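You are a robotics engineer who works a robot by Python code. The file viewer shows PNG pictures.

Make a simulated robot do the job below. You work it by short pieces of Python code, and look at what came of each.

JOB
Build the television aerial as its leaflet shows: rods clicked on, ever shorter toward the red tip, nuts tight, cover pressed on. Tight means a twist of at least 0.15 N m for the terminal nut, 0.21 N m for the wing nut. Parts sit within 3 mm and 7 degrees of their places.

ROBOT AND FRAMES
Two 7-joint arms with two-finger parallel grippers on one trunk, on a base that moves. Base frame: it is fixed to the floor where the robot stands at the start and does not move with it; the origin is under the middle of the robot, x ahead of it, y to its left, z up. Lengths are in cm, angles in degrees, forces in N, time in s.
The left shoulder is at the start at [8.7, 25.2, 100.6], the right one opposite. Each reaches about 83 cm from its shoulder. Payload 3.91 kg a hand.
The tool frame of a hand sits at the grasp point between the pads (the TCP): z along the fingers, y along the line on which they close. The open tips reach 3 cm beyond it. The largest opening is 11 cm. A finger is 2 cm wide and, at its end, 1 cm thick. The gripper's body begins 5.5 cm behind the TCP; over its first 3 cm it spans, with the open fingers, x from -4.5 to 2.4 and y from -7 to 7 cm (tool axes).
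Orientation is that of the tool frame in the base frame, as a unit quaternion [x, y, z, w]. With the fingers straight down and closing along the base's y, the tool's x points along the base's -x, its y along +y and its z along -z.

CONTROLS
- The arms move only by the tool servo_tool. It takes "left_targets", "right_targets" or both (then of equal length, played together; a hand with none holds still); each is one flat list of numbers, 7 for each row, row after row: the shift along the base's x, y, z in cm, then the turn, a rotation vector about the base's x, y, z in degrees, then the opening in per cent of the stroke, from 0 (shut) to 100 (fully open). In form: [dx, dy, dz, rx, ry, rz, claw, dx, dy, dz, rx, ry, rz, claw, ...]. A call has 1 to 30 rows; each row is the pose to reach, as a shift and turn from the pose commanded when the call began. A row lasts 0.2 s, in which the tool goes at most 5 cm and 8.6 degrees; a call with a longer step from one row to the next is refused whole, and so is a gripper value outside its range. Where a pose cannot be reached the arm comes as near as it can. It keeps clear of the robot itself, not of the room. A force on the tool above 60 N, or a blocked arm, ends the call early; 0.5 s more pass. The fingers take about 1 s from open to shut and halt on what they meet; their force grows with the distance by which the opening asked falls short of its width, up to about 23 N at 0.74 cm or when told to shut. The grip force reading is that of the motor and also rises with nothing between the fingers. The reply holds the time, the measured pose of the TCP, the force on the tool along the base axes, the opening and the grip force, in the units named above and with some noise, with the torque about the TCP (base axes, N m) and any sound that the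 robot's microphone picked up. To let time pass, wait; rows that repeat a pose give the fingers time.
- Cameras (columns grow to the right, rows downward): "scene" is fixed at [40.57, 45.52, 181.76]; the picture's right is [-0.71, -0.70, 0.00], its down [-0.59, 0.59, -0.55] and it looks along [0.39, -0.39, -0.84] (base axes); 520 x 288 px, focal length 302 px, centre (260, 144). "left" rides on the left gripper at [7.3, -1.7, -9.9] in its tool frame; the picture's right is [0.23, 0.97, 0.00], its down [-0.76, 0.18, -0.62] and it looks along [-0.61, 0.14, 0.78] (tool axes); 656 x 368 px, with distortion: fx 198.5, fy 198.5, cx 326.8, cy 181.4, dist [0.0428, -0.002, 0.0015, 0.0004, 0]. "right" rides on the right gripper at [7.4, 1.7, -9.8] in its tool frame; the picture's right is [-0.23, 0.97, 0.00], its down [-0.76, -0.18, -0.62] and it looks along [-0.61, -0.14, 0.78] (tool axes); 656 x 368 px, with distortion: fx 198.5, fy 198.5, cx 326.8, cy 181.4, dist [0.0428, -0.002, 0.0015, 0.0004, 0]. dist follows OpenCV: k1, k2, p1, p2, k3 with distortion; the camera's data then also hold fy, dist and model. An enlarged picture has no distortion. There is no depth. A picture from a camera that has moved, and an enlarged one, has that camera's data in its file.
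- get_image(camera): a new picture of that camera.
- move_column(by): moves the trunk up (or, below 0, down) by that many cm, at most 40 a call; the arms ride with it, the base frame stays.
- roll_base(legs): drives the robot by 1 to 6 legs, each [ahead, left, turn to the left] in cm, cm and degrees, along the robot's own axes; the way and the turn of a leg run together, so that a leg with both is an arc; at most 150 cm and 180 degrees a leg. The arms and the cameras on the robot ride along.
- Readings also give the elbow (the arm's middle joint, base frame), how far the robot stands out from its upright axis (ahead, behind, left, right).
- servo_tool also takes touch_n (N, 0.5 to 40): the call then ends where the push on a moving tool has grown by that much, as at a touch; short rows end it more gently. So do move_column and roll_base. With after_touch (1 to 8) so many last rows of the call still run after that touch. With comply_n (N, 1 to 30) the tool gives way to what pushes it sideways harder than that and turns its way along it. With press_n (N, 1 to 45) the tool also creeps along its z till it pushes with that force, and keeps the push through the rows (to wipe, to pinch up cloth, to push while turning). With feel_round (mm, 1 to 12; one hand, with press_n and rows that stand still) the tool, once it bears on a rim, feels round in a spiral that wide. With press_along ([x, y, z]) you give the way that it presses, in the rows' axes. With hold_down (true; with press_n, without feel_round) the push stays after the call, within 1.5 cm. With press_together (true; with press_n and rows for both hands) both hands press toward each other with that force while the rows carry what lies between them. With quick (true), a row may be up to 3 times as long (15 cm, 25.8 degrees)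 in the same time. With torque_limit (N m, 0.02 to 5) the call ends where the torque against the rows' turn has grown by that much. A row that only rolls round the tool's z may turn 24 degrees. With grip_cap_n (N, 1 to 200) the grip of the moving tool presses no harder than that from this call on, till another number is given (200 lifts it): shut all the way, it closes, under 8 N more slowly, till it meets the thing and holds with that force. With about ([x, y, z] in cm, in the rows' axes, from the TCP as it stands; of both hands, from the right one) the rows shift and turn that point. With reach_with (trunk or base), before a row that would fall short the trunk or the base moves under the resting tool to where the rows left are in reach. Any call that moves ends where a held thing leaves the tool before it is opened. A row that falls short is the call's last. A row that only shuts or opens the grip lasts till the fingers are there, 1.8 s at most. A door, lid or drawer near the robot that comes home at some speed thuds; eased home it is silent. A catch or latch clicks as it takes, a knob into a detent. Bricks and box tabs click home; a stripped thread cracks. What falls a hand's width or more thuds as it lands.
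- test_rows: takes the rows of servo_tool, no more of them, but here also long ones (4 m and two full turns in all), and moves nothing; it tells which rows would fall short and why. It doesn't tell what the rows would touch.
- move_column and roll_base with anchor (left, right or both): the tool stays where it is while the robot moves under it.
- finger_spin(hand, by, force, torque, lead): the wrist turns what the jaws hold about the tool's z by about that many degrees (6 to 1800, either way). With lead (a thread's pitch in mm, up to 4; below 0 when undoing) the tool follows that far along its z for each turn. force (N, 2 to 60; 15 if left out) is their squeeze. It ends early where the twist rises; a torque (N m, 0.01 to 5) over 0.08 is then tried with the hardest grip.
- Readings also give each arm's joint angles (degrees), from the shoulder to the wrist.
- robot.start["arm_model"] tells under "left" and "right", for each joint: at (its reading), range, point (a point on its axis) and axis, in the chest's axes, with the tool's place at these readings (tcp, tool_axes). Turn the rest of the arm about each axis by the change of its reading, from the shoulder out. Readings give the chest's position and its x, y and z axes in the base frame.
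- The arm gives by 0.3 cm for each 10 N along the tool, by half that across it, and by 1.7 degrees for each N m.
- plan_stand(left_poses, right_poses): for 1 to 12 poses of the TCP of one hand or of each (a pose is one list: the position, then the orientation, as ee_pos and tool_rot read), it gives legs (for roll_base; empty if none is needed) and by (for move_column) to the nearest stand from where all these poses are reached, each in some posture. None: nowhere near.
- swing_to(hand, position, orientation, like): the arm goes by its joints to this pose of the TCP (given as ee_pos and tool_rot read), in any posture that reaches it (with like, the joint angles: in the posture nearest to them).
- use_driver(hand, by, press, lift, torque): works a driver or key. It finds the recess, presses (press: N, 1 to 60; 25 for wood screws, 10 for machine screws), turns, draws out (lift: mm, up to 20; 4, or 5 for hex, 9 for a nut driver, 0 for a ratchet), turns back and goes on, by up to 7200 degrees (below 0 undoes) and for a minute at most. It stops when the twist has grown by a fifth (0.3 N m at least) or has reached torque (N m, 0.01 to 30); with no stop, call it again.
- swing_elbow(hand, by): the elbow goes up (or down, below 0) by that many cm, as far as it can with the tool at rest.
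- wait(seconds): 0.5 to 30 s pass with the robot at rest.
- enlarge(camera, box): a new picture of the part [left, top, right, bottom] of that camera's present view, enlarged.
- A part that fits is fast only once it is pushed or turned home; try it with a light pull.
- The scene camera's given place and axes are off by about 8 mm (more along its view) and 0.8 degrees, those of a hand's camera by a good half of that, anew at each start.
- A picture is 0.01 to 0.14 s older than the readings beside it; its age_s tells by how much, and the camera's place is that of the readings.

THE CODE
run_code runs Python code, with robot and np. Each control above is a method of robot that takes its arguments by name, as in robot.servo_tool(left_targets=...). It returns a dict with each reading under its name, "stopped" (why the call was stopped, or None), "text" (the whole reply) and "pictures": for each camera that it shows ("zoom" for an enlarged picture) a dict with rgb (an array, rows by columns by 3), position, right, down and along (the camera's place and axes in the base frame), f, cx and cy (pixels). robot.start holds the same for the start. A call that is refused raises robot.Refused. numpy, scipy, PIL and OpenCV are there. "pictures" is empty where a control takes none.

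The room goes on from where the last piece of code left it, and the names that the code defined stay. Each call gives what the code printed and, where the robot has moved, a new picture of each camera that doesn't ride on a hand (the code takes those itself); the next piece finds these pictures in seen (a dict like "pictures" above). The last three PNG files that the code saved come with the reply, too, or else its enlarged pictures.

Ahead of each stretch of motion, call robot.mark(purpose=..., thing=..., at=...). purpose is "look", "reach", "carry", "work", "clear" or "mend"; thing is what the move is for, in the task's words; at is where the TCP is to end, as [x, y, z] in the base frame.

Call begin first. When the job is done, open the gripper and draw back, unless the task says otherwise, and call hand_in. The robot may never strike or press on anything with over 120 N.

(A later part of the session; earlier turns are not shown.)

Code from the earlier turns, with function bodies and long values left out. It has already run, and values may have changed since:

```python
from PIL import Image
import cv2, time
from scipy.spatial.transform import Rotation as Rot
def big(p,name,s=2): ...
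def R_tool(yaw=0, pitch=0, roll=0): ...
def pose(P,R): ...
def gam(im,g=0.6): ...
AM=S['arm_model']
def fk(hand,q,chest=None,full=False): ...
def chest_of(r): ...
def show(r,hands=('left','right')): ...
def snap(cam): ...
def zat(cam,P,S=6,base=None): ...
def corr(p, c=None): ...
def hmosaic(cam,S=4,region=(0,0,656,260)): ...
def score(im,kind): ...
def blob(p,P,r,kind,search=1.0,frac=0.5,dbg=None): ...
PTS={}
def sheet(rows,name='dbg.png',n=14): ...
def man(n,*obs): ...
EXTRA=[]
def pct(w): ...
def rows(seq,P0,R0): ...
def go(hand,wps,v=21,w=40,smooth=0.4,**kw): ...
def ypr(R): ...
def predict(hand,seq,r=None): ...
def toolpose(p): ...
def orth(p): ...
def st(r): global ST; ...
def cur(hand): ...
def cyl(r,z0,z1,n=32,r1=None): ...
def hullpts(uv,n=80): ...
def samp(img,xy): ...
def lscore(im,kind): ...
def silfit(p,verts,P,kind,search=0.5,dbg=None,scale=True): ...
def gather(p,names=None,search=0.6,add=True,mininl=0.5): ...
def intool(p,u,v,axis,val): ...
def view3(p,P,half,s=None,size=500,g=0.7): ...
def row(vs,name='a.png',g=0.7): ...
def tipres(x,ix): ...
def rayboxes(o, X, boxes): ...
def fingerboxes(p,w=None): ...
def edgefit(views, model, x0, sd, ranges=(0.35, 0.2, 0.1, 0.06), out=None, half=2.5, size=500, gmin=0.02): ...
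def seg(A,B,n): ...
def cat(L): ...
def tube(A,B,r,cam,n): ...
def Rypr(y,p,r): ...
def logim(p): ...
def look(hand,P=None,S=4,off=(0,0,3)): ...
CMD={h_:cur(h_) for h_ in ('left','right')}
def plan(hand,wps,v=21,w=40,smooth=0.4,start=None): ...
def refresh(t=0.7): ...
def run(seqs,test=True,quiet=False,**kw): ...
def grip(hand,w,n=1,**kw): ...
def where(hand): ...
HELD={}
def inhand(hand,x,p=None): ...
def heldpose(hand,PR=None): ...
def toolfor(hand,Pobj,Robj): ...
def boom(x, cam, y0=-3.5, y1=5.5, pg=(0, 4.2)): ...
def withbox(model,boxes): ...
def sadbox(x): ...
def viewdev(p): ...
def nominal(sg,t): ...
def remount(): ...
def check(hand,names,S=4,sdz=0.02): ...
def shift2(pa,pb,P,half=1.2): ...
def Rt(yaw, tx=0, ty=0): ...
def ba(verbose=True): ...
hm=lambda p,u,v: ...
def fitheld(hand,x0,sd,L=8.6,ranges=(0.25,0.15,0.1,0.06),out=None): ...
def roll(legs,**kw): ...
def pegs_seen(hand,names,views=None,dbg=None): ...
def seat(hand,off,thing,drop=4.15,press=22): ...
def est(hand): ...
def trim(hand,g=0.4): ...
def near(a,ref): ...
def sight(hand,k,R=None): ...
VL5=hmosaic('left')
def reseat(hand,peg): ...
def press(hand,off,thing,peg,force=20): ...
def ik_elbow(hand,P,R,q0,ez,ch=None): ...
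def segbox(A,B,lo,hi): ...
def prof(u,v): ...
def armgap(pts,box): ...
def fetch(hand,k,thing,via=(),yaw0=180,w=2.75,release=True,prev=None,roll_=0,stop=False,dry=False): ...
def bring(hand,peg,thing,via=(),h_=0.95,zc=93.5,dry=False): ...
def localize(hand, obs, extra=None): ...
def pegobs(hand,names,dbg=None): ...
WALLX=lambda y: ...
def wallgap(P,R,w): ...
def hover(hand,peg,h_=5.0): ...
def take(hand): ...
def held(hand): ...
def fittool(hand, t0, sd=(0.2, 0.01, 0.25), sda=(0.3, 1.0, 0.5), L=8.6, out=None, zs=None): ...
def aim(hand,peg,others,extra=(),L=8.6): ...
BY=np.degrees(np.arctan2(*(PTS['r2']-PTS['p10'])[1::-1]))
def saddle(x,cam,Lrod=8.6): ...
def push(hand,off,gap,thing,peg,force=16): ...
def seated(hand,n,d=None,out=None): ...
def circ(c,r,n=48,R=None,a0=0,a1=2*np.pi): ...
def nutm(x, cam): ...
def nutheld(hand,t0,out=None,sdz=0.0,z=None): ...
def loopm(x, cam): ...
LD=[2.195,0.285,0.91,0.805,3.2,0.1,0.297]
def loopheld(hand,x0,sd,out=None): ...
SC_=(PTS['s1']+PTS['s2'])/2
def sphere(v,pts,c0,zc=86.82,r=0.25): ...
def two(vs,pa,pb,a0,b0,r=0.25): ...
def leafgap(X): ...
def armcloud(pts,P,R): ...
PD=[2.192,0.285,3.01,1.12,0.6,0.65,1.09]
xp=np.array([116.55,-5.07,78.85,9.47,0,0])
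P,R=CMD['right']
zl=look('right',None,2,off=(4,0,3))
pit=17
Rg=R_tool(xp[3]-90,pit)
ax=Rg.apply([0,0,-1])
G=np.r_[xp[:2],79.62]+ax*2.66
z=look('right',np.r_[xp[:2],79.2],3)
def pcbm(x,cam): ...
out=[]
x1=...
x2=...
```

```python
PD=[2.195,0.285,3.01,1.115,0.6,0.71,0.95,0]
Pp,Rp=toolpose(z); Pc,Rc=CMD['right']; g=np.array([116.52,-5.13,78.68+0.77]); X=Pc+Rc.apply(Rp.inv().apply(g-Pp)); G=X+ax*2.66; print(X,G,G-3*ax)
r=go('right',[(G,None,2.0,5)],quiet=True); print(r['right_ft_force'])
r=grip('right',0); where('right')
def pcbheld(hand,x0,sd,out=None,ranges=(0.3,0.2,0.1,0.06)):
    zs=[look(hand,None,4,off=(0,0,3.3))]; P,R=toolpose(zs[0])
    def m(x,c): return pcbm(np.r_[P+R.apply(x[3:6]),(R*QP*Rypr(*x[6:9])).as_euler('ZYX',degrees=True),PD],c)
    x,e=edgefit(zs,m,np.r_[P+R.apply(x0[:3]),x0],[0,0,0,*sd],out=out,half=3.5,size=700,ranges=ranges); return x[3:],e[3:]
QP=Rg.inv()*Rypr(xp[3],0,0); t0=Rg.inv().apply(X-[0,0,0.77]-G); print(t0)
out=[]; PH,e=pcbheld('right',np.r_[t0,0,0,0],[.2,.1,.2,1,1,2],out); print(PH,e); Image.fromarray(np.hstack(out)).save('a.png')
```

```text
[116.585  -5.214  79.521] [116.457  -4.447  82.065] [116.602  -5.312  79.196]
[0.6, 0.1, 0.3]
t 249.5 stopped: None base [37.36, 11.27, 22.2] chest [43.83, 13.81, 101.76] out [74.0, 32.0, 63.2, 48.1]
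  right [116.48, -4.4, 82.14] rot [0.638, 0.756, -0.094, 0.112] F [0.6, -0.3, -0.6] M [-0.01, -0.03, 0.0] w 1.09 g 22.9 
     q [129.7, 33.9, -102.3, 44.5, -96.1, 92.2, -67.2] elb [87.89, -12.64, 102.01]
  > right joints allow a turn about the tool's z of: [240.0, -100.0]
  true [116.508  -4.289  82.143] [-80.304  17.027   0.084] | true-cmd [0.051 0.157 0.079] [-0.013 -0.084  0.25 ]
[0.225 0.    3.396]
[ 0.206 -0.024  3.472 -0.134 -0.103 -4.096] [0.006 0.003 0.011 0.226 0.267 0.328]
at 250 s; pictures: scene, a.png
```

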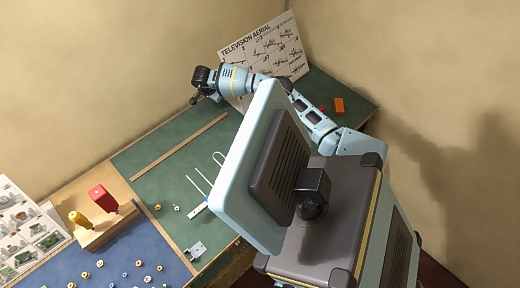

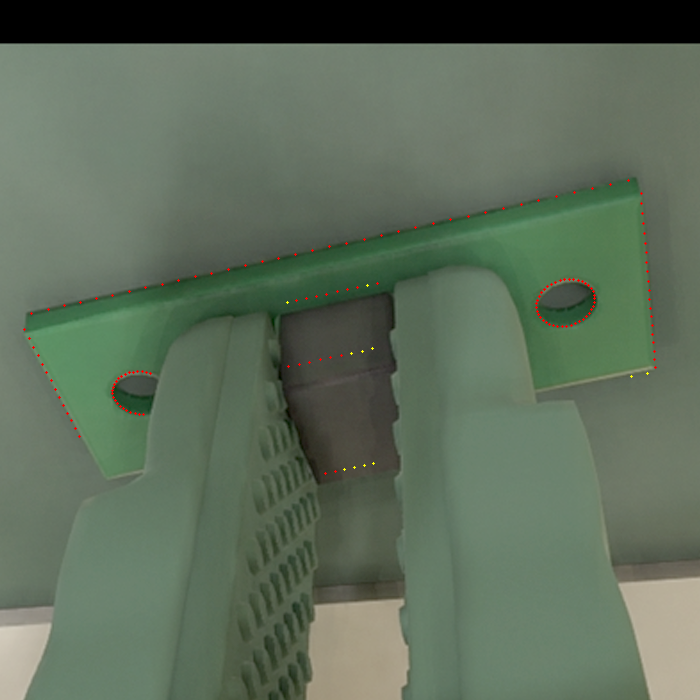

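```python
def pcbm(x,cam):
    R=Rypr(*x[3:6]); hs,hr,hl,hw,th=x[6:11]; c=R.inv().apply(cam-x[:3]); S_=[]
    for s in (-1,1):
        S_+=[circ((s*hs,0,0),hr,48),seg((-hl,s*hw,0 if s*c[1]<hw else -th),(hl,s*hw,0 if s*c[1]<hw else -th),36),seg((s*hl,-hw,0),(s*hl,hw,0),20)]
    X,T=cat(S_); return x[:3]+R.apply(X),R.apply(T),[(x[:3]+R.apply([0,0,0.5]),R,(0.62,0.8,0.5))]
PD=[2.195,0.285,3.01,1.115,0.2]
out=[]; PH,e=pcbheld('right',np.r_[0.15,-0.02,3.47,0,0,0],[.2,.1,.2,1,1,0.01],out,ranges=(0.15,0.1,0.06)); print(PH,e)
HELD['right']=(PH[:3],QP*Rypr(*PH[3:]))
Ph,Rh=toolfor('right',[SC_[0],SC_[1],88.85],Rypr(BY-90,0,0)); print(Ph,ypr(Rh))
P,R=CMD['right']; robot.mark(purpose='carry',thing='circuit board',at=list(Ph-[0,0,2.8]))
r=go('right',[(P+ax*5,None,None,10),((108,3,93),None,None),(Ph+[0,0,2.5],Rh,None),(Ph,None,None,5)]); where('right')
PH2,e=pcbheld('right',PH,[.2,.1,.1,1,1,0.01],out,ranges=(0.2,0.1,0.06)); print(PH2)
z=look('right',np.r_[SC_[:2],87.5],3); big(z,'a.png'); Image.fromarray(np.hstack(out)).save('b.png')
```

```text
[ 0.21  -0.023  3.497 -0.002 -0.25  -0.   ] [0.005 0.002 0.011 0.183 0.215 0.01 ]
[81.174 17.731 92.256] [-91.16   16.999  -0.261]
t 253.4 stopped: None base [37.36, 11.27, 22.2] chest [43.72, 13.83, 101.88] out [51.2, 32.0, 63.3, 41.7]
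  right [81.21, 17.78, 92.32] rot [0.705, 0.694, -0.105, 0.101] F [0.2, -0.4, 0.7] M [0.01, -0.01, -0.03] w 1.09 g 22.9 
     q [147.5, 23.2, -98.4, 107.5, -65.7, 100.8, 15.3] elb [85.98, -7.25, 112.58]
  > right joints allow a turn about the tool's z of: [170.0, -190.0]
  true [81.128 17.802 92.359] [-90.971  16.846  -0.143] | true-cmd [-0.046  0.071  0.103] [ 0.151 -0.116  0.224]
[ 0.208 -0.018  3.494 -0.27   0.039 -0.001]
at 253 s; pictures: scene, a.png, b.png
```

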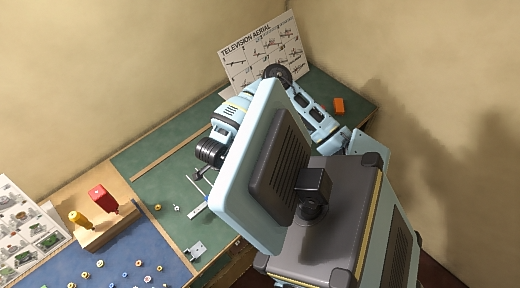

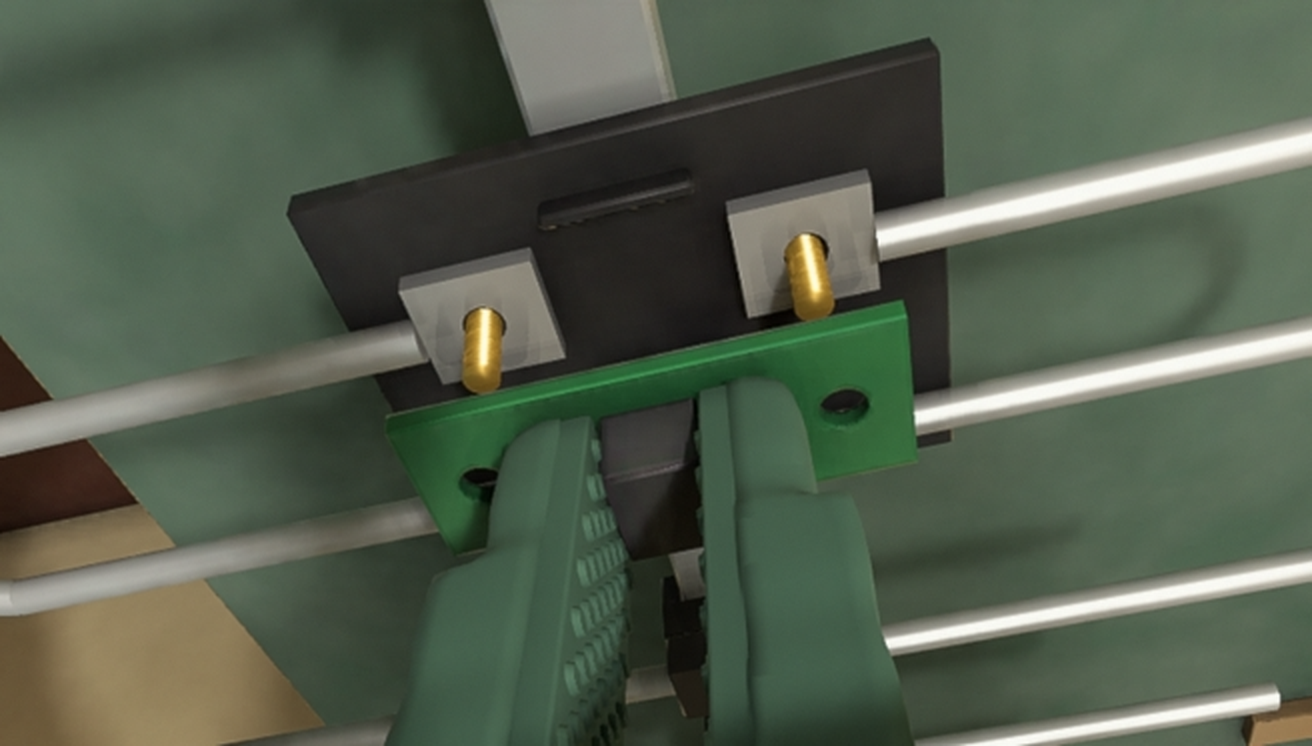

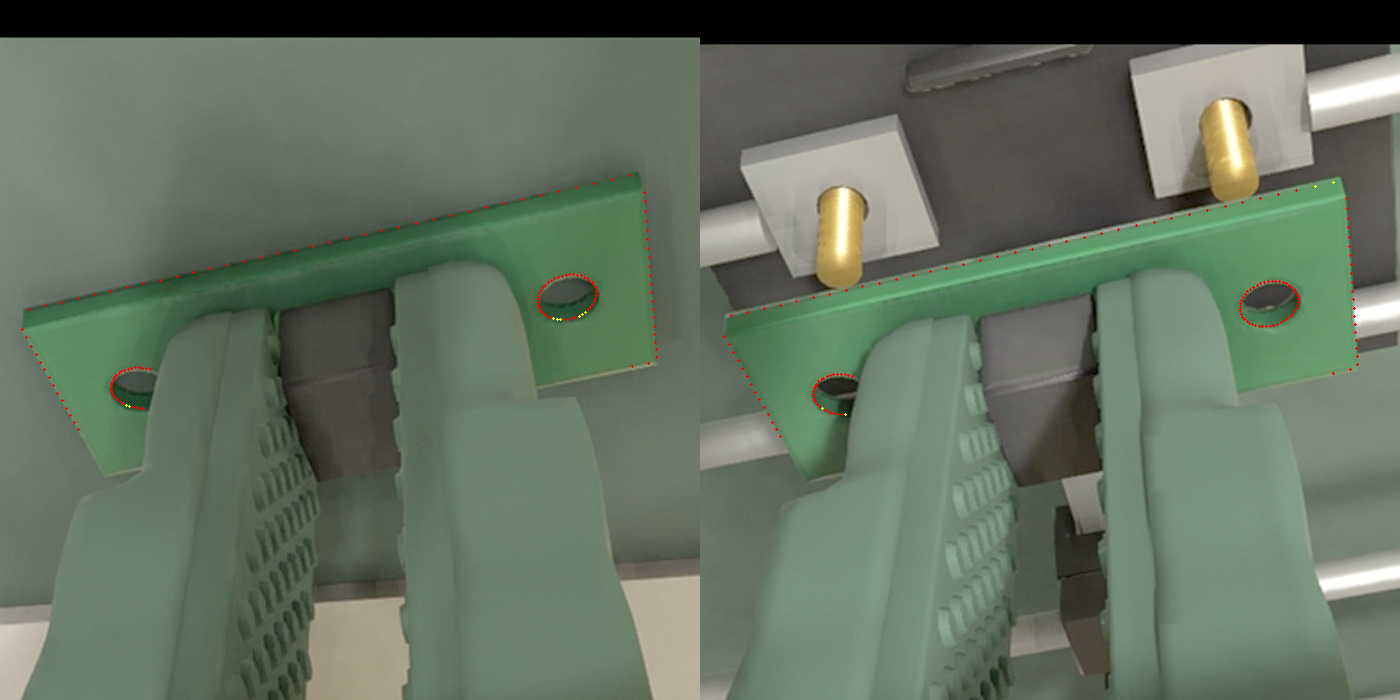

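```python
def stud(base,hh,cam,r=0.25):
    base=np.array(base,float); top=base+[0,0,hh-r]; S_=tube(base+[0,0,0.1],top,r,cam,14)
    v=cam-top; D=np.linalg.norm(v); v/=D; e1=np.cross(v,[0,0,1]); e1/=np.linalg.norm(e1); e2=np.cross(e1,v); a=np.linspace(0.1,np.pi-0.1,20)[:,None]
    S_.append((top+r*(np.cos(a)*e1+np.sin(a)*e2),-np.sin(a)*e1+np.cos(a)*e2)); return S_
def studsm(x,cam):
    d=np.array([np.cos(np.radians(x[3])),np.sin(np.radians(x[3])),0])*2.195
    X,T=cat(stud(x[:3]+d,x[4],cam,x[5])+stud(x[:3]-d,x[4],cam,x[5])); return X,T,[]
zz=look('right',np.r_[SC_[:2],86.3],4); P,R=toolpose(zz); C=P+R.apply(PH2[:3]); Rp_=R*QP*Rypr(*PH2[3:]); pb=[(C-[0,0,0.1],Rp_,(3.05,1.15,0.14))]
sb=[(np.r_[PTS[n][:2],86.6],Rot.identity(),(0.3,0.3,0.75)) for n in('s1','s2')]; out=[]
xl,e=edgefit([zz],withbox(loopm,pb+sb),[*SC_[:2],85.87,178.8,0,0,*LD],[.3,.3,.2,1,0,0]+[0]*7,out=out,half=3.5,size=700,ranges=(0.3,0.2,0.1,0.06)); print('loop',xl[:4],e[:4])
xs,e=edgefit([zz],withbox(studsm,pb),[*xl[:3],-1.2,1.4,0.25],[.1,.1,0,1,.2,.02],out=out,half=3.5,size=700,ranges=(0.15,0.1,0.06)); print('studs',xs,e)
print('board',C,Rp_.as_euler('ZYX',degrees=True)); Image.fromarray(np.hstack(out)).save('a.png')
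```

```text
loop [ 81.03   16.819  85.682 178.428] [0.003 0.01  0.012 0.023]
studs [81.009 16.973 85.682 -1.678  1.58   0.247] [0.002 0.011 0.    0.28  0.014 0.002]
board [81.088 16.989 88.954] [-1.282  0.176  0.152]
at 253 s; pictures: a.png
```

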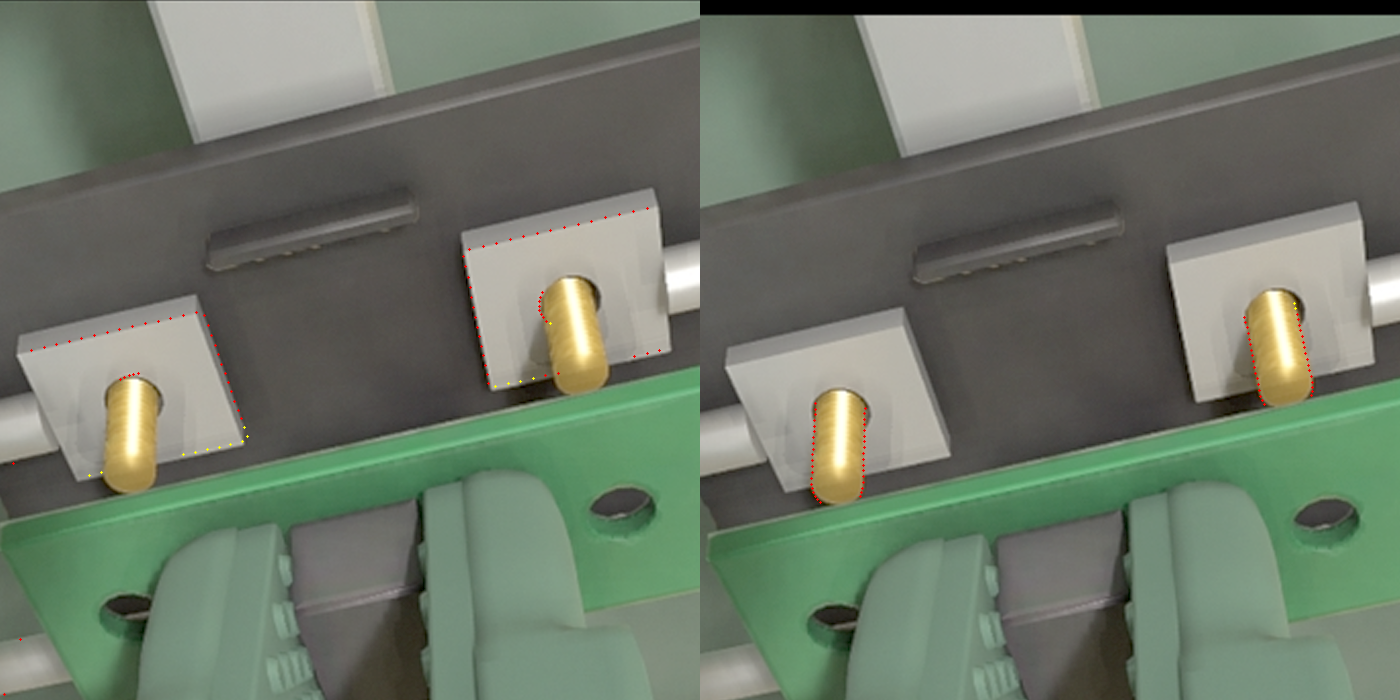

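```python
P,R=CMD['right']; P1=P+[-0.07,-0.11,0]
r=go('right',[(P1-[0,0,1.15],None,None,4)],quiet=True)
r=run({'right':[(P1-[0,0,dz],R,0) for dz in (1.35,1.55,1.75,2.0,2.3,2.55,2.75,2.9,3.05,3.2,3.35,3.5)]},test=False,touch_n=3.5); where('right')
print('board top',heldpose('right',est('right'))[:3])
PH3,e=pcbheld('right',PH2,[.2,.1,.1,1,1,0.01],None,ranges=(0.2,0.1,0.06)); print(PH3)
z=look('right',np.r_[SC_[:2],86.3],3); big(z,'a.png')
```

```text
t 256.8 stopped: stopped in row 9 (right hand): the force on the tool changed by as much as was asked; the commanded pose now lies on the row's line, as far along as the tool got base [37.36, 11.27, 22.2] chest [43.71, 13.83, 101.88] out [51.1, 32.0, 63.3, 41.8]
  right [81.11, 17.77, 89.6] rot [0.705, 0.694, -0.105, 0.101] F [0.5, 0.8, 0.8] M [0.0, 0.01, -0.01] w 1.09 g 23.5 
     q [144.9, 23.2, -99.9, 109.1, -68.7, 98.6, 16.5] elb [86.55, -6.93, 110.87]
  > right joints allow a turn about the tool's z of: [170.0, -190.0]
  > stopped in row 9 (right hand): the force on the tool changed by as much as was asked; the commanded pose now lies on the row's line, as far along as the tool got
  true [80.939 17.789 89.604] [-90.827  16.829  -0.106] | true-cmd [0. 0. 0.] [0. 0. 0.]
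board top [80.98  16.971 86.193]
[ 0.24  -0.018  3.437  0.191 -0.352 -0.002]
at 257 s; pictures: scene, a.png
```

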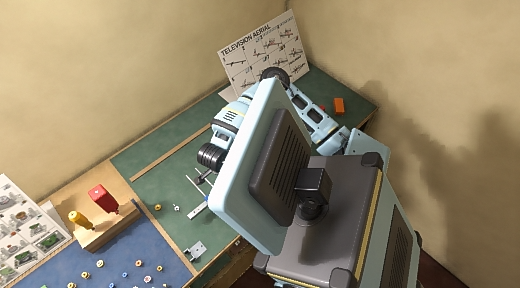

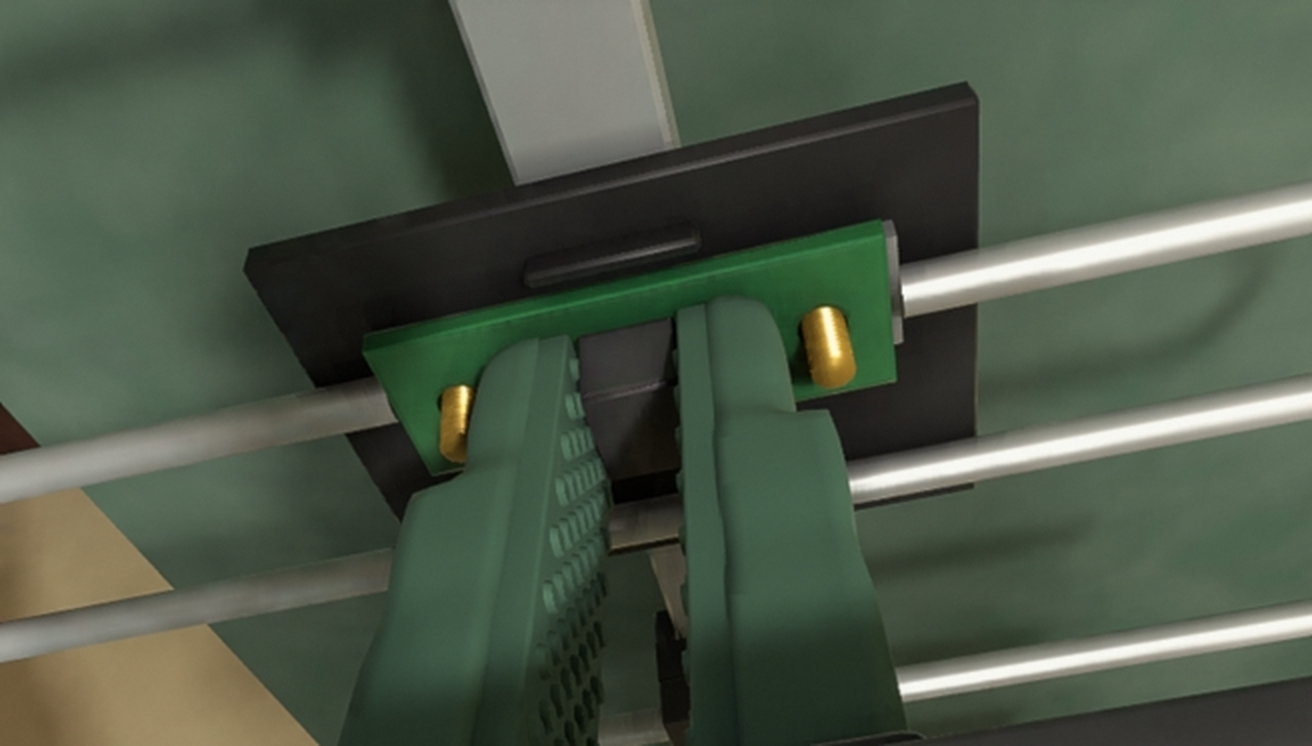

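```python
CMD['right']=est('right'); P,R=CMD['right']; ax=R.apply([0,0,-1])
robot.mark(purpose='clear',thing='circuit board',at=list(P+ax*5)); grip('right',1.52,quiet=True)
r=go('right',[(P+ax*1.5,None,None,6),(P+ax*5,None,None,12)],quiet=True)
z=look('right',np.r_[SC_[:2],86.3],4); big(z,'a.png'); out=[]
xs,e=edgefit([z],studsm,[*SC_[:2],86.1,-1.3,1.15,0.25],[.3,.3,0,1,.2,.02],out=out,half=3.5,size=700,ranges=(0.3,0.15,0.1,0.06)); print('studs',xs)
sb=[(np.r_[xs[:2]+s*np.array([2.195,-0.05]),86.65],Rot.identity(),(0.3,0.3,0.65)) for s in(1,-1)]
xb,e=edgefit([z],withbox(pcbm,sb),[*xs[:2],86.1,-1.3,0,0,*PD],[.2,.2,0,1,2,0,0,0,0,0,0],out=out,half=3.5,size=700,ranges=(0.3,0.15,0.1,0.06)); print('board',xb[:6])
Image.fromarray(np.hstack(out)).save('b.png')
```

```text
studs [80.981 16.941 86.1   -1.057  1.04   0.266]
board [80.955 16.861 86.1   -1.952  2.226  0.   ]
at 259 s; pictures: scene, a.png, b.png
```

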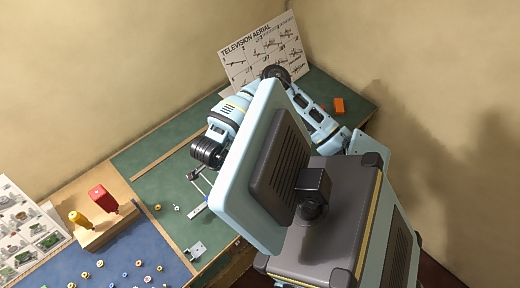

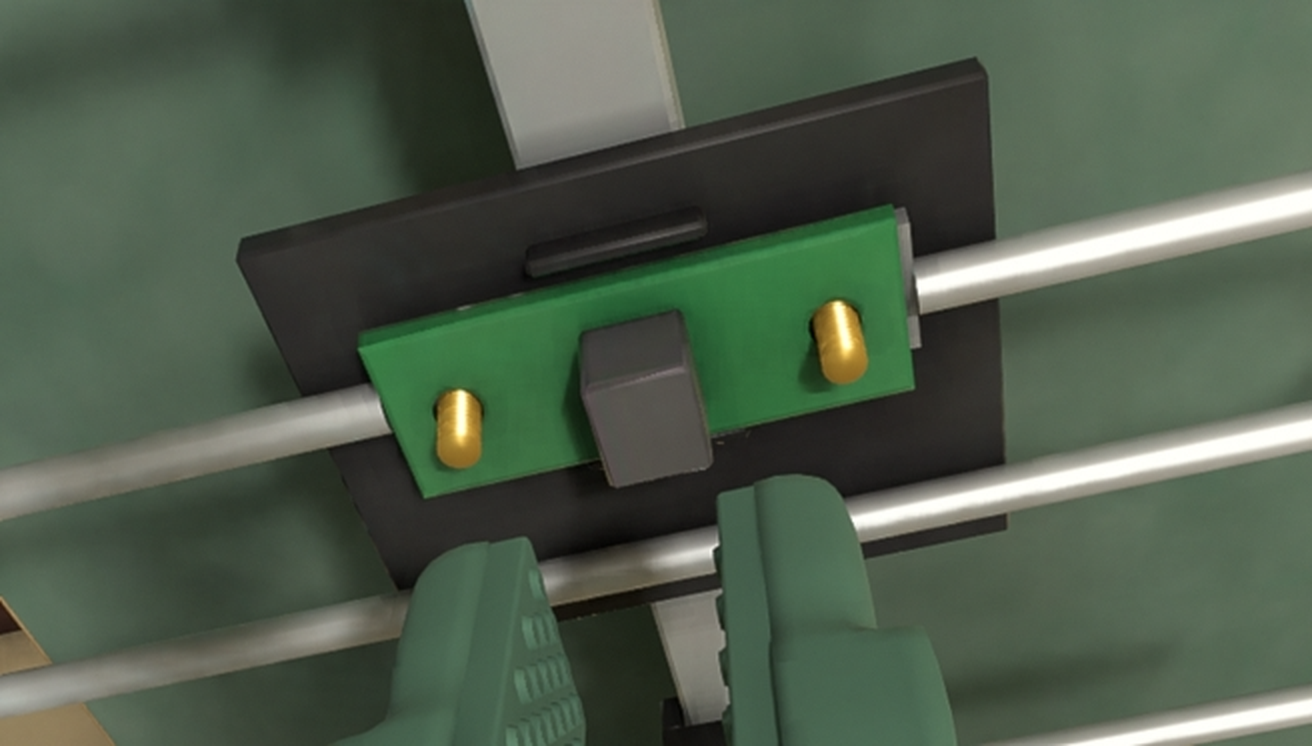

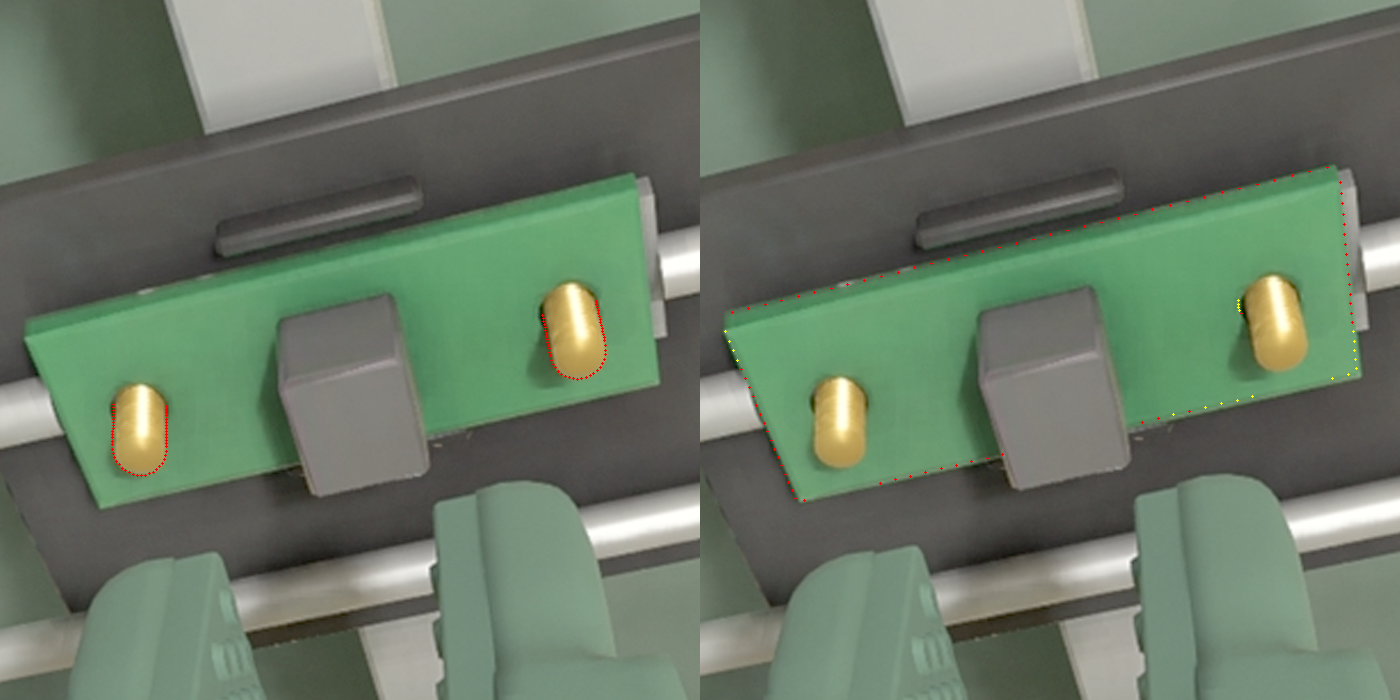

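```python
show(ST)
pl=snap('left'); pr=snap('right')
from PIL import Image
Image.fromarray(np.vstack([gam(pl['rgb'],0.7),gam(pr['rgb'],0.7)])).resize((1312,1472)).save('a.png')
```

```text
t 258.7 stopped: None base [37.36, 11.27, 22.2] chest [43.71, 13.83, 101.88] out [51.7, 32.0, 63.3, 40.2]
  left [59.22, 58.41, 99.96] rot [0.968, 0.252, -0.003, -0.003] F [-0.6, 0.5, -0.7] M [0.03, 0.03, -0.01] w 1.96 g 23.0 
     q [147.1, 73.4, -79.1, 122.2, -66.3, 113.1, 61.1] elb [34.25, 70.82, 105.82]
  right [81.07, 19.09, 94.42] rot [0.705, 0.694, -0.105, 0.101] F [-0.3, 0.0, -0.2] M [0.02, 0.01, -0.02] w 1.51 g 0.0 
     q [148.3, 20.9, -96.2, 103.9, -64.2, 103.4, 14.9] elb [85.77, -6.02, 113.24]
  > right joints allow a turn about the tool's z of: [170.0, -190.0]
at 259 s; pictures: a.png
```

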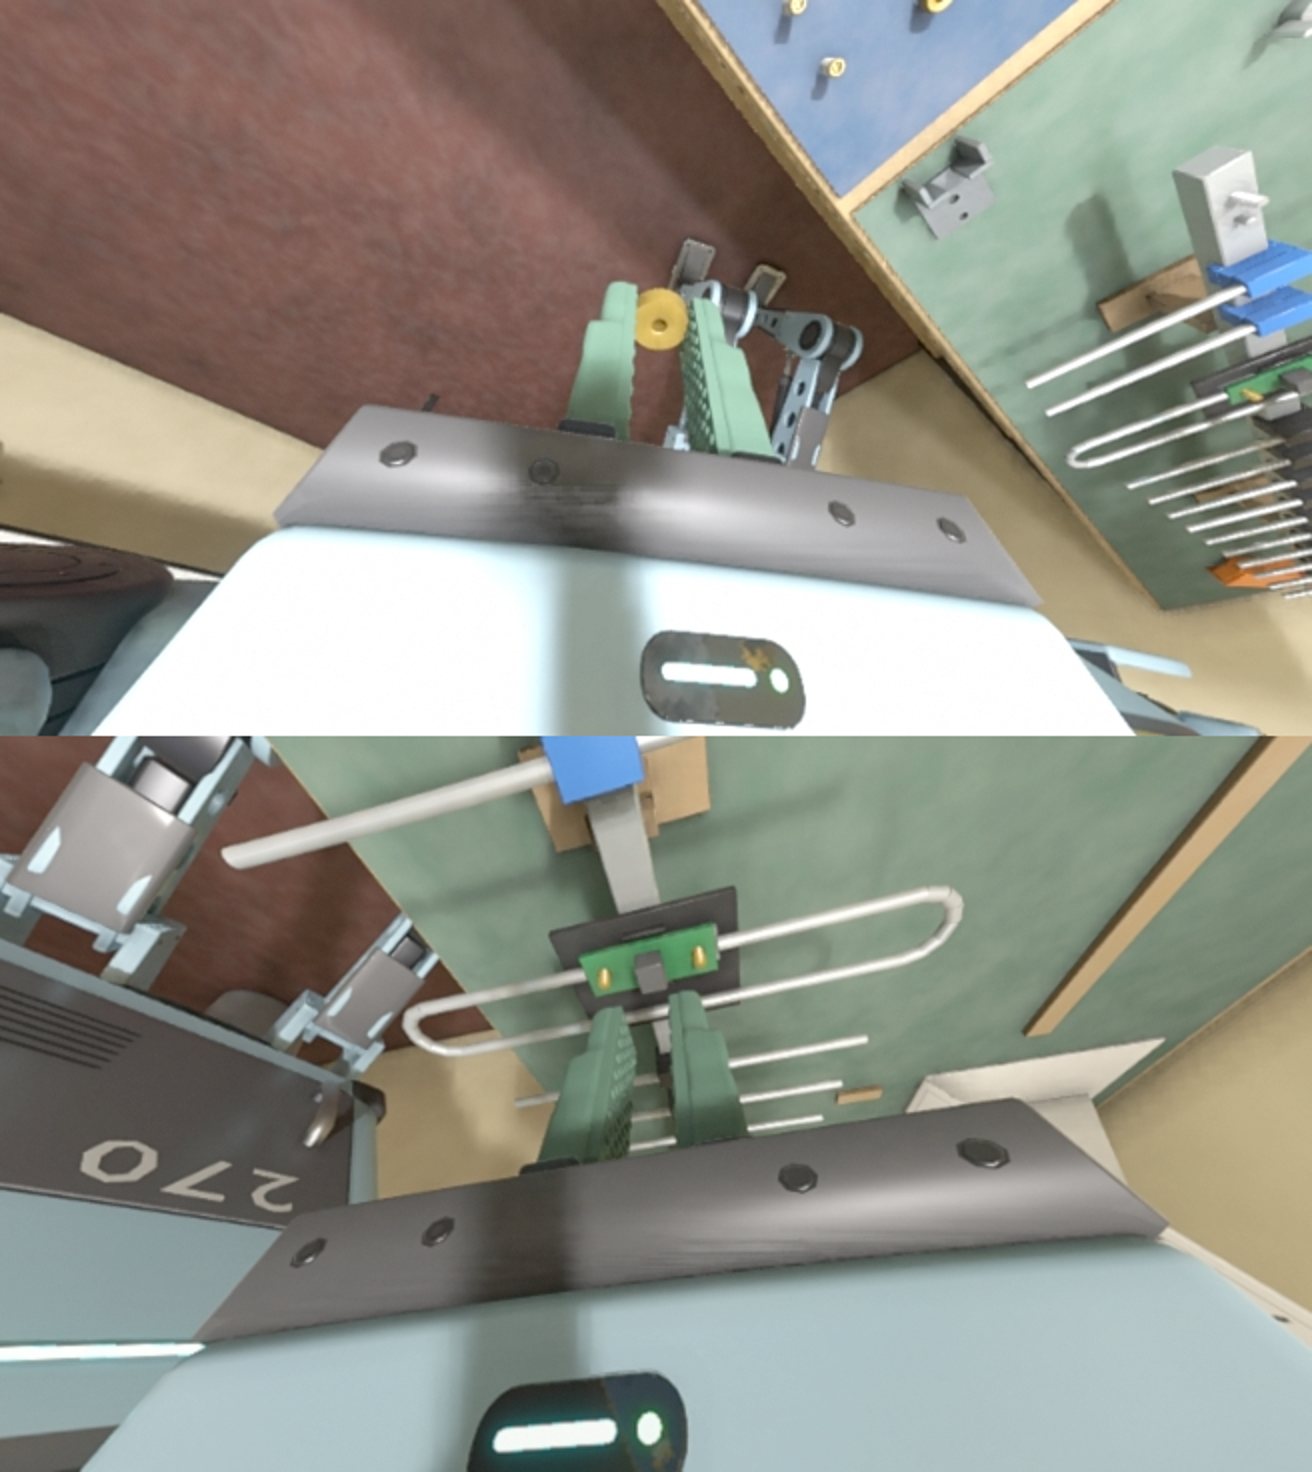

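```python
S1=np.array([83.25,16.88]); S2=np.array([78.86,16.97]); COV=np.array([77.3,-41.4])
wl=[([72,32,99],R_tool(208),None),([*S2,96.5],R_tool(206.5),None),([*S2,92.9],R_tool(206.5),None,7)]
wr=[([81,12,99],R_tool(-85,12),3),([78,-30,98],R_tool(-52,2),5.4),([*COV,93],R_tool(-47.5),5.4),([*COV,89],None,None,8)]
sl=plan('left',wl); sr=plan('right',wr); print(len(sl),len(sr))
n=max(len(sl),len(sr)); sl=[(CMD['left'][0],CMD['left'][1],0)]*(n-len(sl))+sl; sr=sr+[sr[-1]]*(n-len(sr))
print(robot.test_rows(left_targets=rows(sl,*CMD['left']),right_targets=rows(sr,*CMD['right']))['text'])
for h_,s_ in(('left',sl),('right',sr)):
    for (q,e,pts),s in list(zip(predict(h_,s_),s_))[::3]: print(h_,s[0].round(1),q.round(0),round(e,2),np.round(pts[3],1))
# whole work range for left
ex=[(np.r_[S2,89.3],R_tool(207),0),(np.r_[S2,89.3],R_tool(150),0),(np.r_[S2,89.3],R_tool(90),0),(np.r_[S1,93],R_tool(207),0),(np.r_[S1,89.3],R_tool(207),0),(np.r_[S1,89.3],R_tool(150),0),(np.r_[S1,89.3],R_tool(90),0)]
print(robot.test_rows(left_targets=rows(sl[::2]+ex,*CMD['left']),right_targets=rows(sr[::2]+[sr[-1]]*len(ex),*CMD['right']))['text'])
```

```text
16 20
right hand would fall short: row 9, 10, 11, 12, 13, 14, 15, 16, 17, 18, 19, 20 (row 9: joint 1, 6 at its end (1 is at the shoulder); short by 1.2 cm and 1.0 degrees; another posture of the arm reaches the last pose; with reach_with the robot looks for a place from which the rows are in reach)
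left [59.2 58.5 99.8] [147.  74. -79. 122. -66. 113.  61.] 0.0 [ 34.2  70.8 105.8]
left [59.2 58.5 99.8] [147.  74. -79. 122. -66. 113.  61.] 0.0 [ 34.2  70.8 105.8]
left [62.7 51.2 99.6] [147.  62. -80. 125. -64. 108.  75.] 0.0 [ 40.7  70.  108.1]
left [68.  40.2 99.3] [148.  41. -82. 121. -63. 100.  90.] 0.0 [ 51.4  65.2 111.5]
left [73.3 29.2 98.5] [148.  20. -84. 109. -66.  96.  97.] 0.0 [ 60.1  56.8 113.3]
left [78.1 18.7 96.6] [147.   0. -86.  92. -69.  93.  98.] 0.0 [ 65.4  46.7 113. ]
left [78.9 17.  93.3] [144.  -3. -89.  91. -71.  90.  98.] 0.0 [ 66.4  45.2 111.4]
right [81.1 18.3 95. ] [149.  22. -96. 105. -64. 104.  14.] 0.0 [ 85.7  -7.  113.2]
right [80.7  8.3 98.9] [153.  42. -90. 121. -61. 106.   5.] 0.0 [ 84.3 -18.4 113.3]
right [79.9 -3.9 98.6] [155.  67. -86. 134. -61. 112. -14.] 0.0 [ 78.6 -30.9 108.7]
right [ 79.  -16.2  98.3] [ 94.  97. -22. 137. -63. 115. -49.] 0.01 [ 66.2 -40.  104.8]
right [ 78.1 -28.4  97.9] [110. 123. -49. 128. -68. 106. -94.] 0.0 [ 51.9 -41.6 106.9]
right [ 77.4 -39.4  93.7] [ 115.  131.  -65.  114.  -77.  102. -123.] 0.0 [ 47.4 -41.1 105.6]
right [ 77.3 -41.4  89.4] [ 116.  132.  -74.  113.  -81.   96. -128.] 0.0 [ 46.7 -41.  104.6]
right hand would fall short: row 5, 6, 7, 8, 9, 10, 11, 12, 13 (row 5: joint 1, 6 at its end (1 is at the shoulder); short by 1.2 cm and 1.0 degrees; another posture of the arm reaches the last pose; with reach_with the robot looks for a place from which the rows are in reach)
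at 259 s; pictures: scene
```

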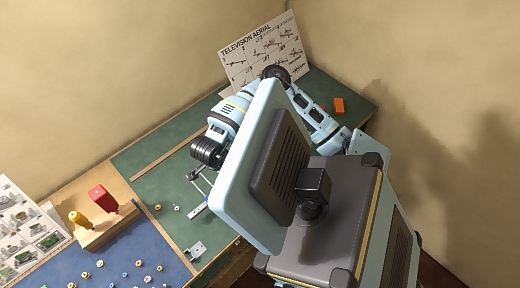

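```python
print(np.array(AM['right']['range']).tolist())
def tst(d): return robot.test_rows(**{h_+'_targets':rows(s[::-int(np.ceil(len(s)/30))][::-1],*CMD[h_]) for h_,s in d.items()})['text']
for x1,z1,y_ in [(86,96,-70),(89,96,-70),(86,94,-70),(84,94,-60),(88,94,-50)]:
    wr=[([83,13,z1+0.5],R_tool(-85,12),3),([x1,-5,z1],R_tool(y_,6),5.4),([x1-2,-26,z1],R_tool(-52,2),5.4),([*COV,93],R_tool(-47.5),5.4),([*COV,89],None,None,8)]
    sr=plan('right',wr); print(x1,z1,y_,len(sr),tst({'right':sr}))
```

```text
[[-66.0, 170.0], [-23.0, 147.0], [-147.0, 147.0], [2.0, 144.0], [-164.0, 164.0], [-115.0, 115.0], [-172.0, 172.0]]
86 96 -70 20 every row is in reach
89 96 -70 21 every row is in reach
86 94 -70 20 every row is in reach
84 94 -60 20 every row is in reach
88 94 -50 20 every row is in reach
at 259 s; pictures: scene
```

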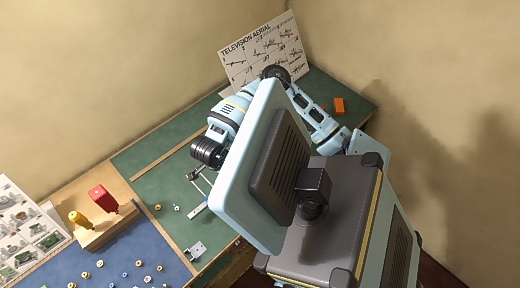

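```python
wr=[([82.5,13,96.5],R_tool(-85,12),3),([85,-5,96],R_tool(-68,6),5.4),([83,-26,95.5],R_tool(-52,2),5.4),([*COV,93],R_tool(-47.5),5.4),([*COV,88.5],None,None,8)]
sr=plan('right',wr); sl=plan('left',wl)
n=max(len(sl),len(sr)); sl=[(CMD['left'][0],CMD['left'][1],0)]*(n-len(sl))+sl; sr=sr+[sr[-1]]*(n-len(sr))
print(n,tst({'left':sl,'right':sr}))
print(robot.test_rows(left_targets=rows(sl[::2]+ex,*CMD['left']),right_targets=rows(sr[::2]+[sr[-1]]*len(ex),*CMD['right']))['text'])
for (q,e,pts),s in list(zip(predict('right',sr),sr))[::2]: print(s[0].round(1),q.round(0),round(e,2),np.round(pts[3],1))
```

```text
20 every row is in reach
every row is in reach
[81.3 18.2 94.7] [149.  23. -96. 106. -64. 103.  14.] 0.0 [ 85.8  -7.2 113.1]
[82.7 11.4 96.3] [150.  37. -93. 116. -66. 104.   5.] 0.0 [ 85.4 -15.3 112.5]
[83.8  3.3 96.2] [150.  54. -91. 125. -68. 106. -10.] 0.0 [ 82.9 -24.4 110.1]
[84.7 -4.9 96. ] [151.  70. -90. 129. -71. 109. -29.] 0.0 [ 78.  -32.2 106.8]
[ 84.2 -13.1  95.8] [152.  86. -88. 131. -72. 113. -49.] 0.0 [ 71.5 -37.7 103.1]
[ 83.4 -21.4  95.6] [134. 101. -69. 128. -75. 115. -73.] 0.0 [ 64.  -41.  101.2]
[ 81.7 -29.3  94.9] [134. 113. -70. 123. -78. 115. -95.] 0.0 [ 57.1 -42.2 100.3]
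[ 78.9 -37.   93.7] [ 134.  123.  -72.  117.  -83.  115. -115.] 0.0 [ 51.5 -42.1  99.3]
[ 77.3 -41.3  91.6] [ 135.  128.  -75.  112.  -87.  113. -126.] 0.0 [ 48.9 -41.7  98.6]
[ 77.3 -41.4  88.9] [ 135.  129.  -80.  113.  -89.  109. -126.] 0.0 [ 48.1 -41.5  98. ]
at 259 s; pictures: scene
```

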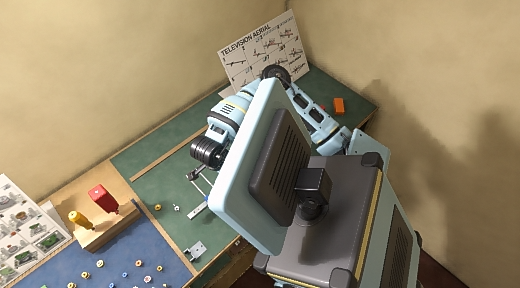

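```python
robot.mark(purpose='carry',thing='terminal nut (right hand goes on to the cover)',at=[*S2,92.9])
r=run({'left':sl,'right':sr})
z=look('left',np.r_[81,16.92,87],3); z2=look('left',np.r_[S2,88.3],6); z3=look('right',np.r_[COV,80.5],3)
Image.fromarray(gam(np.vstack([z['rgb'],z2['rgb'],z3['rgb']]),0.7)).save('a.png'); print(cur('left')[0],z['rgb'].shape)
```

```text
t 263.1 stopped: None base [37.36, 11.27, 22.2] chest [43.72, 13.79, 101.75] out [50.6, 32.0, 31.0, 68.8]
  left [78.96, 16.76, 93.02] rot [0.973, 0.232, 0.0, 0.001] F [0.3, 0.2, -0.3] M [0.0, -0.03, 0.0] w 1.96 g 23.0 
     q [143.7, -3.4, -88.9, 90.4, -71.7, 89.8, 98.4] elb [66.61, 45.2, 111.09]
  right [77.17, -41.7, 88.63] rot [0.404, 0.915, -0.001, 0.002] F [0.1, 0.3, 0.3] M [0.0, 0.01, -0.01] w 5.39 g 0.0 
     q [111.1, 133.2, -74.3, 113.3, -79.3, 90.7, -128.5] elb [46.53, -40.69, 106.66]
  > left joints allow a turn about the tool's z of: [270.0, -90.0]
  > right joints allow a turn about the tool's z of: [320.0, -40.0]
[78.989 16.823 92.973] (373, 656, 3)
at 263 s; pictures: scene, a.png
```

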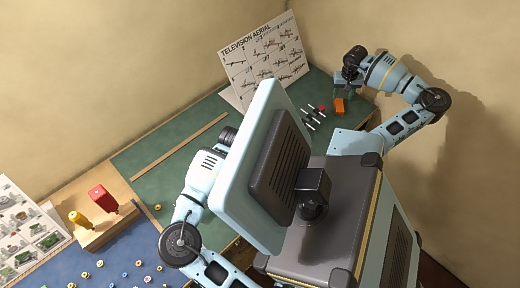

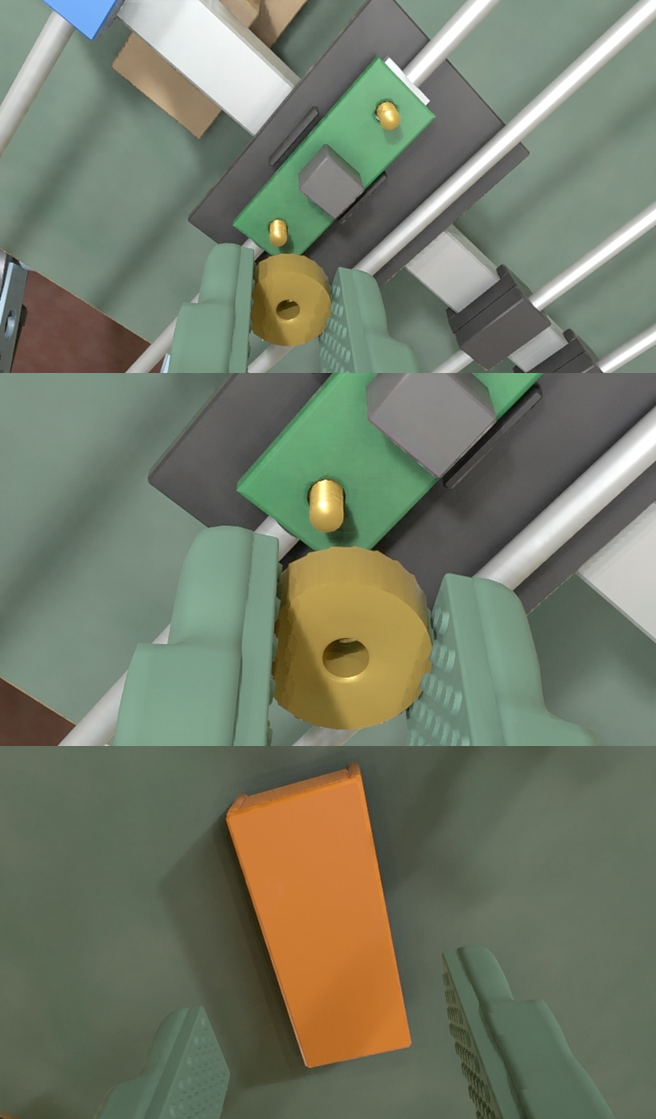

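```python
zz=look('left',np.r_[81,16.92,86.6],5)
o=[]
for zb in (86.07,):
    x,e=edgefit([zz],studsm,[81.05,16.92,zb,-1.24,1.1,0.25],[.3,.3,0.2,1,.1,.01],out=o,half=3.2,size=600); print(x.round(3),e.round(3))
d=np.array([np.cos(np.radians(x[3])),np.sin(np.radians(x[3])),0])*2.195
P,R=toolpose(zz); s2t=x[:3]-d+[0,0,x[4]]; print('s2 top',s2t,'tool',P,ypr(R),'rel',s2t-P)
o2=[]; print(nutheld('left',[0,0,2.2],o2).round(3)); print(nutheld('left',[0,0,2.2],o2,sdz=0.15).round(3))
Image.fromarray(np.hstack([o[0],cv2.resize(o2[0],(600,600))])).save('a.png')
```

```text
[81.068 16.955 86.132 -1.061  1.116  0.266] [0.004 0.006 0.09  0.072 0.09  0.002]
s2 top [78.873 16.995 87.248] tool [78.989 16.823 92.973] [-153.329    0.157    0.104] rel [-0.116  0.173 -5.725]
[-0.019  0.012  2.2   -0.113 -1.144  1.066]
[-0.033  0.015  2.222 -0.099 -1.131  1.068]
at 263 s; pictures: a.png
```

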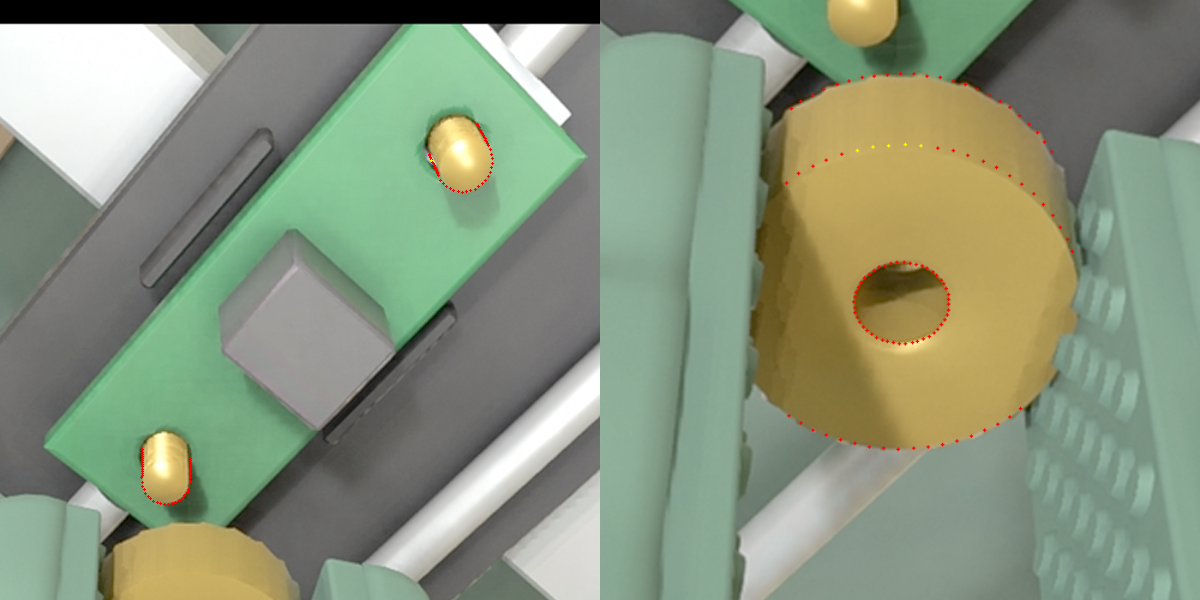

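```python
P0,R0=CMD['left']; print(P0)
P1=P0+[-0.10,0.195,-2.05]
robot.mark(purpose='carry',thing='terminal nut',at=list(P1-[0,0,1]))
r=go('left',[(P0+[-0.10,0.195,-0.8],None,None,3),(P1,None,None,3)])
def studs_rel(o=None,zb=86.1,hand='left'):
    zz=look(hand,np.r_[81,16.92,86.6],4.5); P,R=toolpose(zz)
    def m(x,c):
        d=np.array([np.cos(np.radians(x[3])),np.sin(np.radians(x[3])),0])*2.195
        X,T,B=pcbm(np.r_[x[:4],0,0,2.195,0.3,x[5],x[6],0.15],c); k=np.ones(len(X),bool); k[:48]=False; k[104:152]=False
        X2,T2=cat(stud(x[:3]+d,x[4],c,0.265)+stud(x[:3]-d,x[4],c,0.265))
        return np.r_[X[k],X2],np.r_[T[k],T2],B+EXTRA(P,R)
    x,e=edgefit([zz],m,[81.05,16.95,zb,-1.1,1.12,BD[0],BD[1]],[.3,.3,0.15,1,.03,BD[2],BD[2]],out=o,half=3.6,size=700,ranges=(0.25,0.15,0.08,0.05))
    d=np.array([np.cos(np.radians(x[3])),np.sin(np.radians(x[3])),0])*2.195
    print('fit',x.round(3),e.round(3)); print('tool',P.round(3),np.round(ypr(R),2),' s1-TCP',(x[:3]+d-P).round(3),' s2-TCP',(x[:3]-d-P).round(3)); return x,P,R
EXTRA=lambda P,R:[(P+R.apply([0,0,2.65]),R,(1.12,1.1,0.5))]
BD=[3.1,1.1,0.1]
o=[]; xs,P,R=studs_rel(o); Image.fromarray(o[0]).save('a.png')
```

```text
[78.86 16.97 92.9 ]
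t 264.6 stopped: None base [37.36, 11.27, 22.2] chest [43.72, 13.79, 101.75] out [50.6, 32.0, 31.0, 68.8]
  left [78.91, 17.0, 90.85] rot [0.973, 0.232, 0.0, 0.001] F [-0.5, 1.2, -0.2] M [-0.01, 0.01, -0.01] w 1.96 g 22.7 
     q [142.0, -3.0, -90.5, 92.0, -73.4, 88.0, 99.1] elb [66.95, 45.51, 110.14]
  > left joints allow a turn about the tool's z of: [270.0, -90.0]
fit [81.06  16.733 85.81  -0.785  1.024  2.996  1.169] [0.01  0.033 0.09  0.065 0.013 0.006 0.007]
tool [78.948 16.989 91.006] [-153.21    0.2     0.03]  s1-TCP [ 4.307 -0.285 -5.196]  s2-TCP [-0.082 -0.225 -5.196]
at 265 s; pictures: scene, a.png
```

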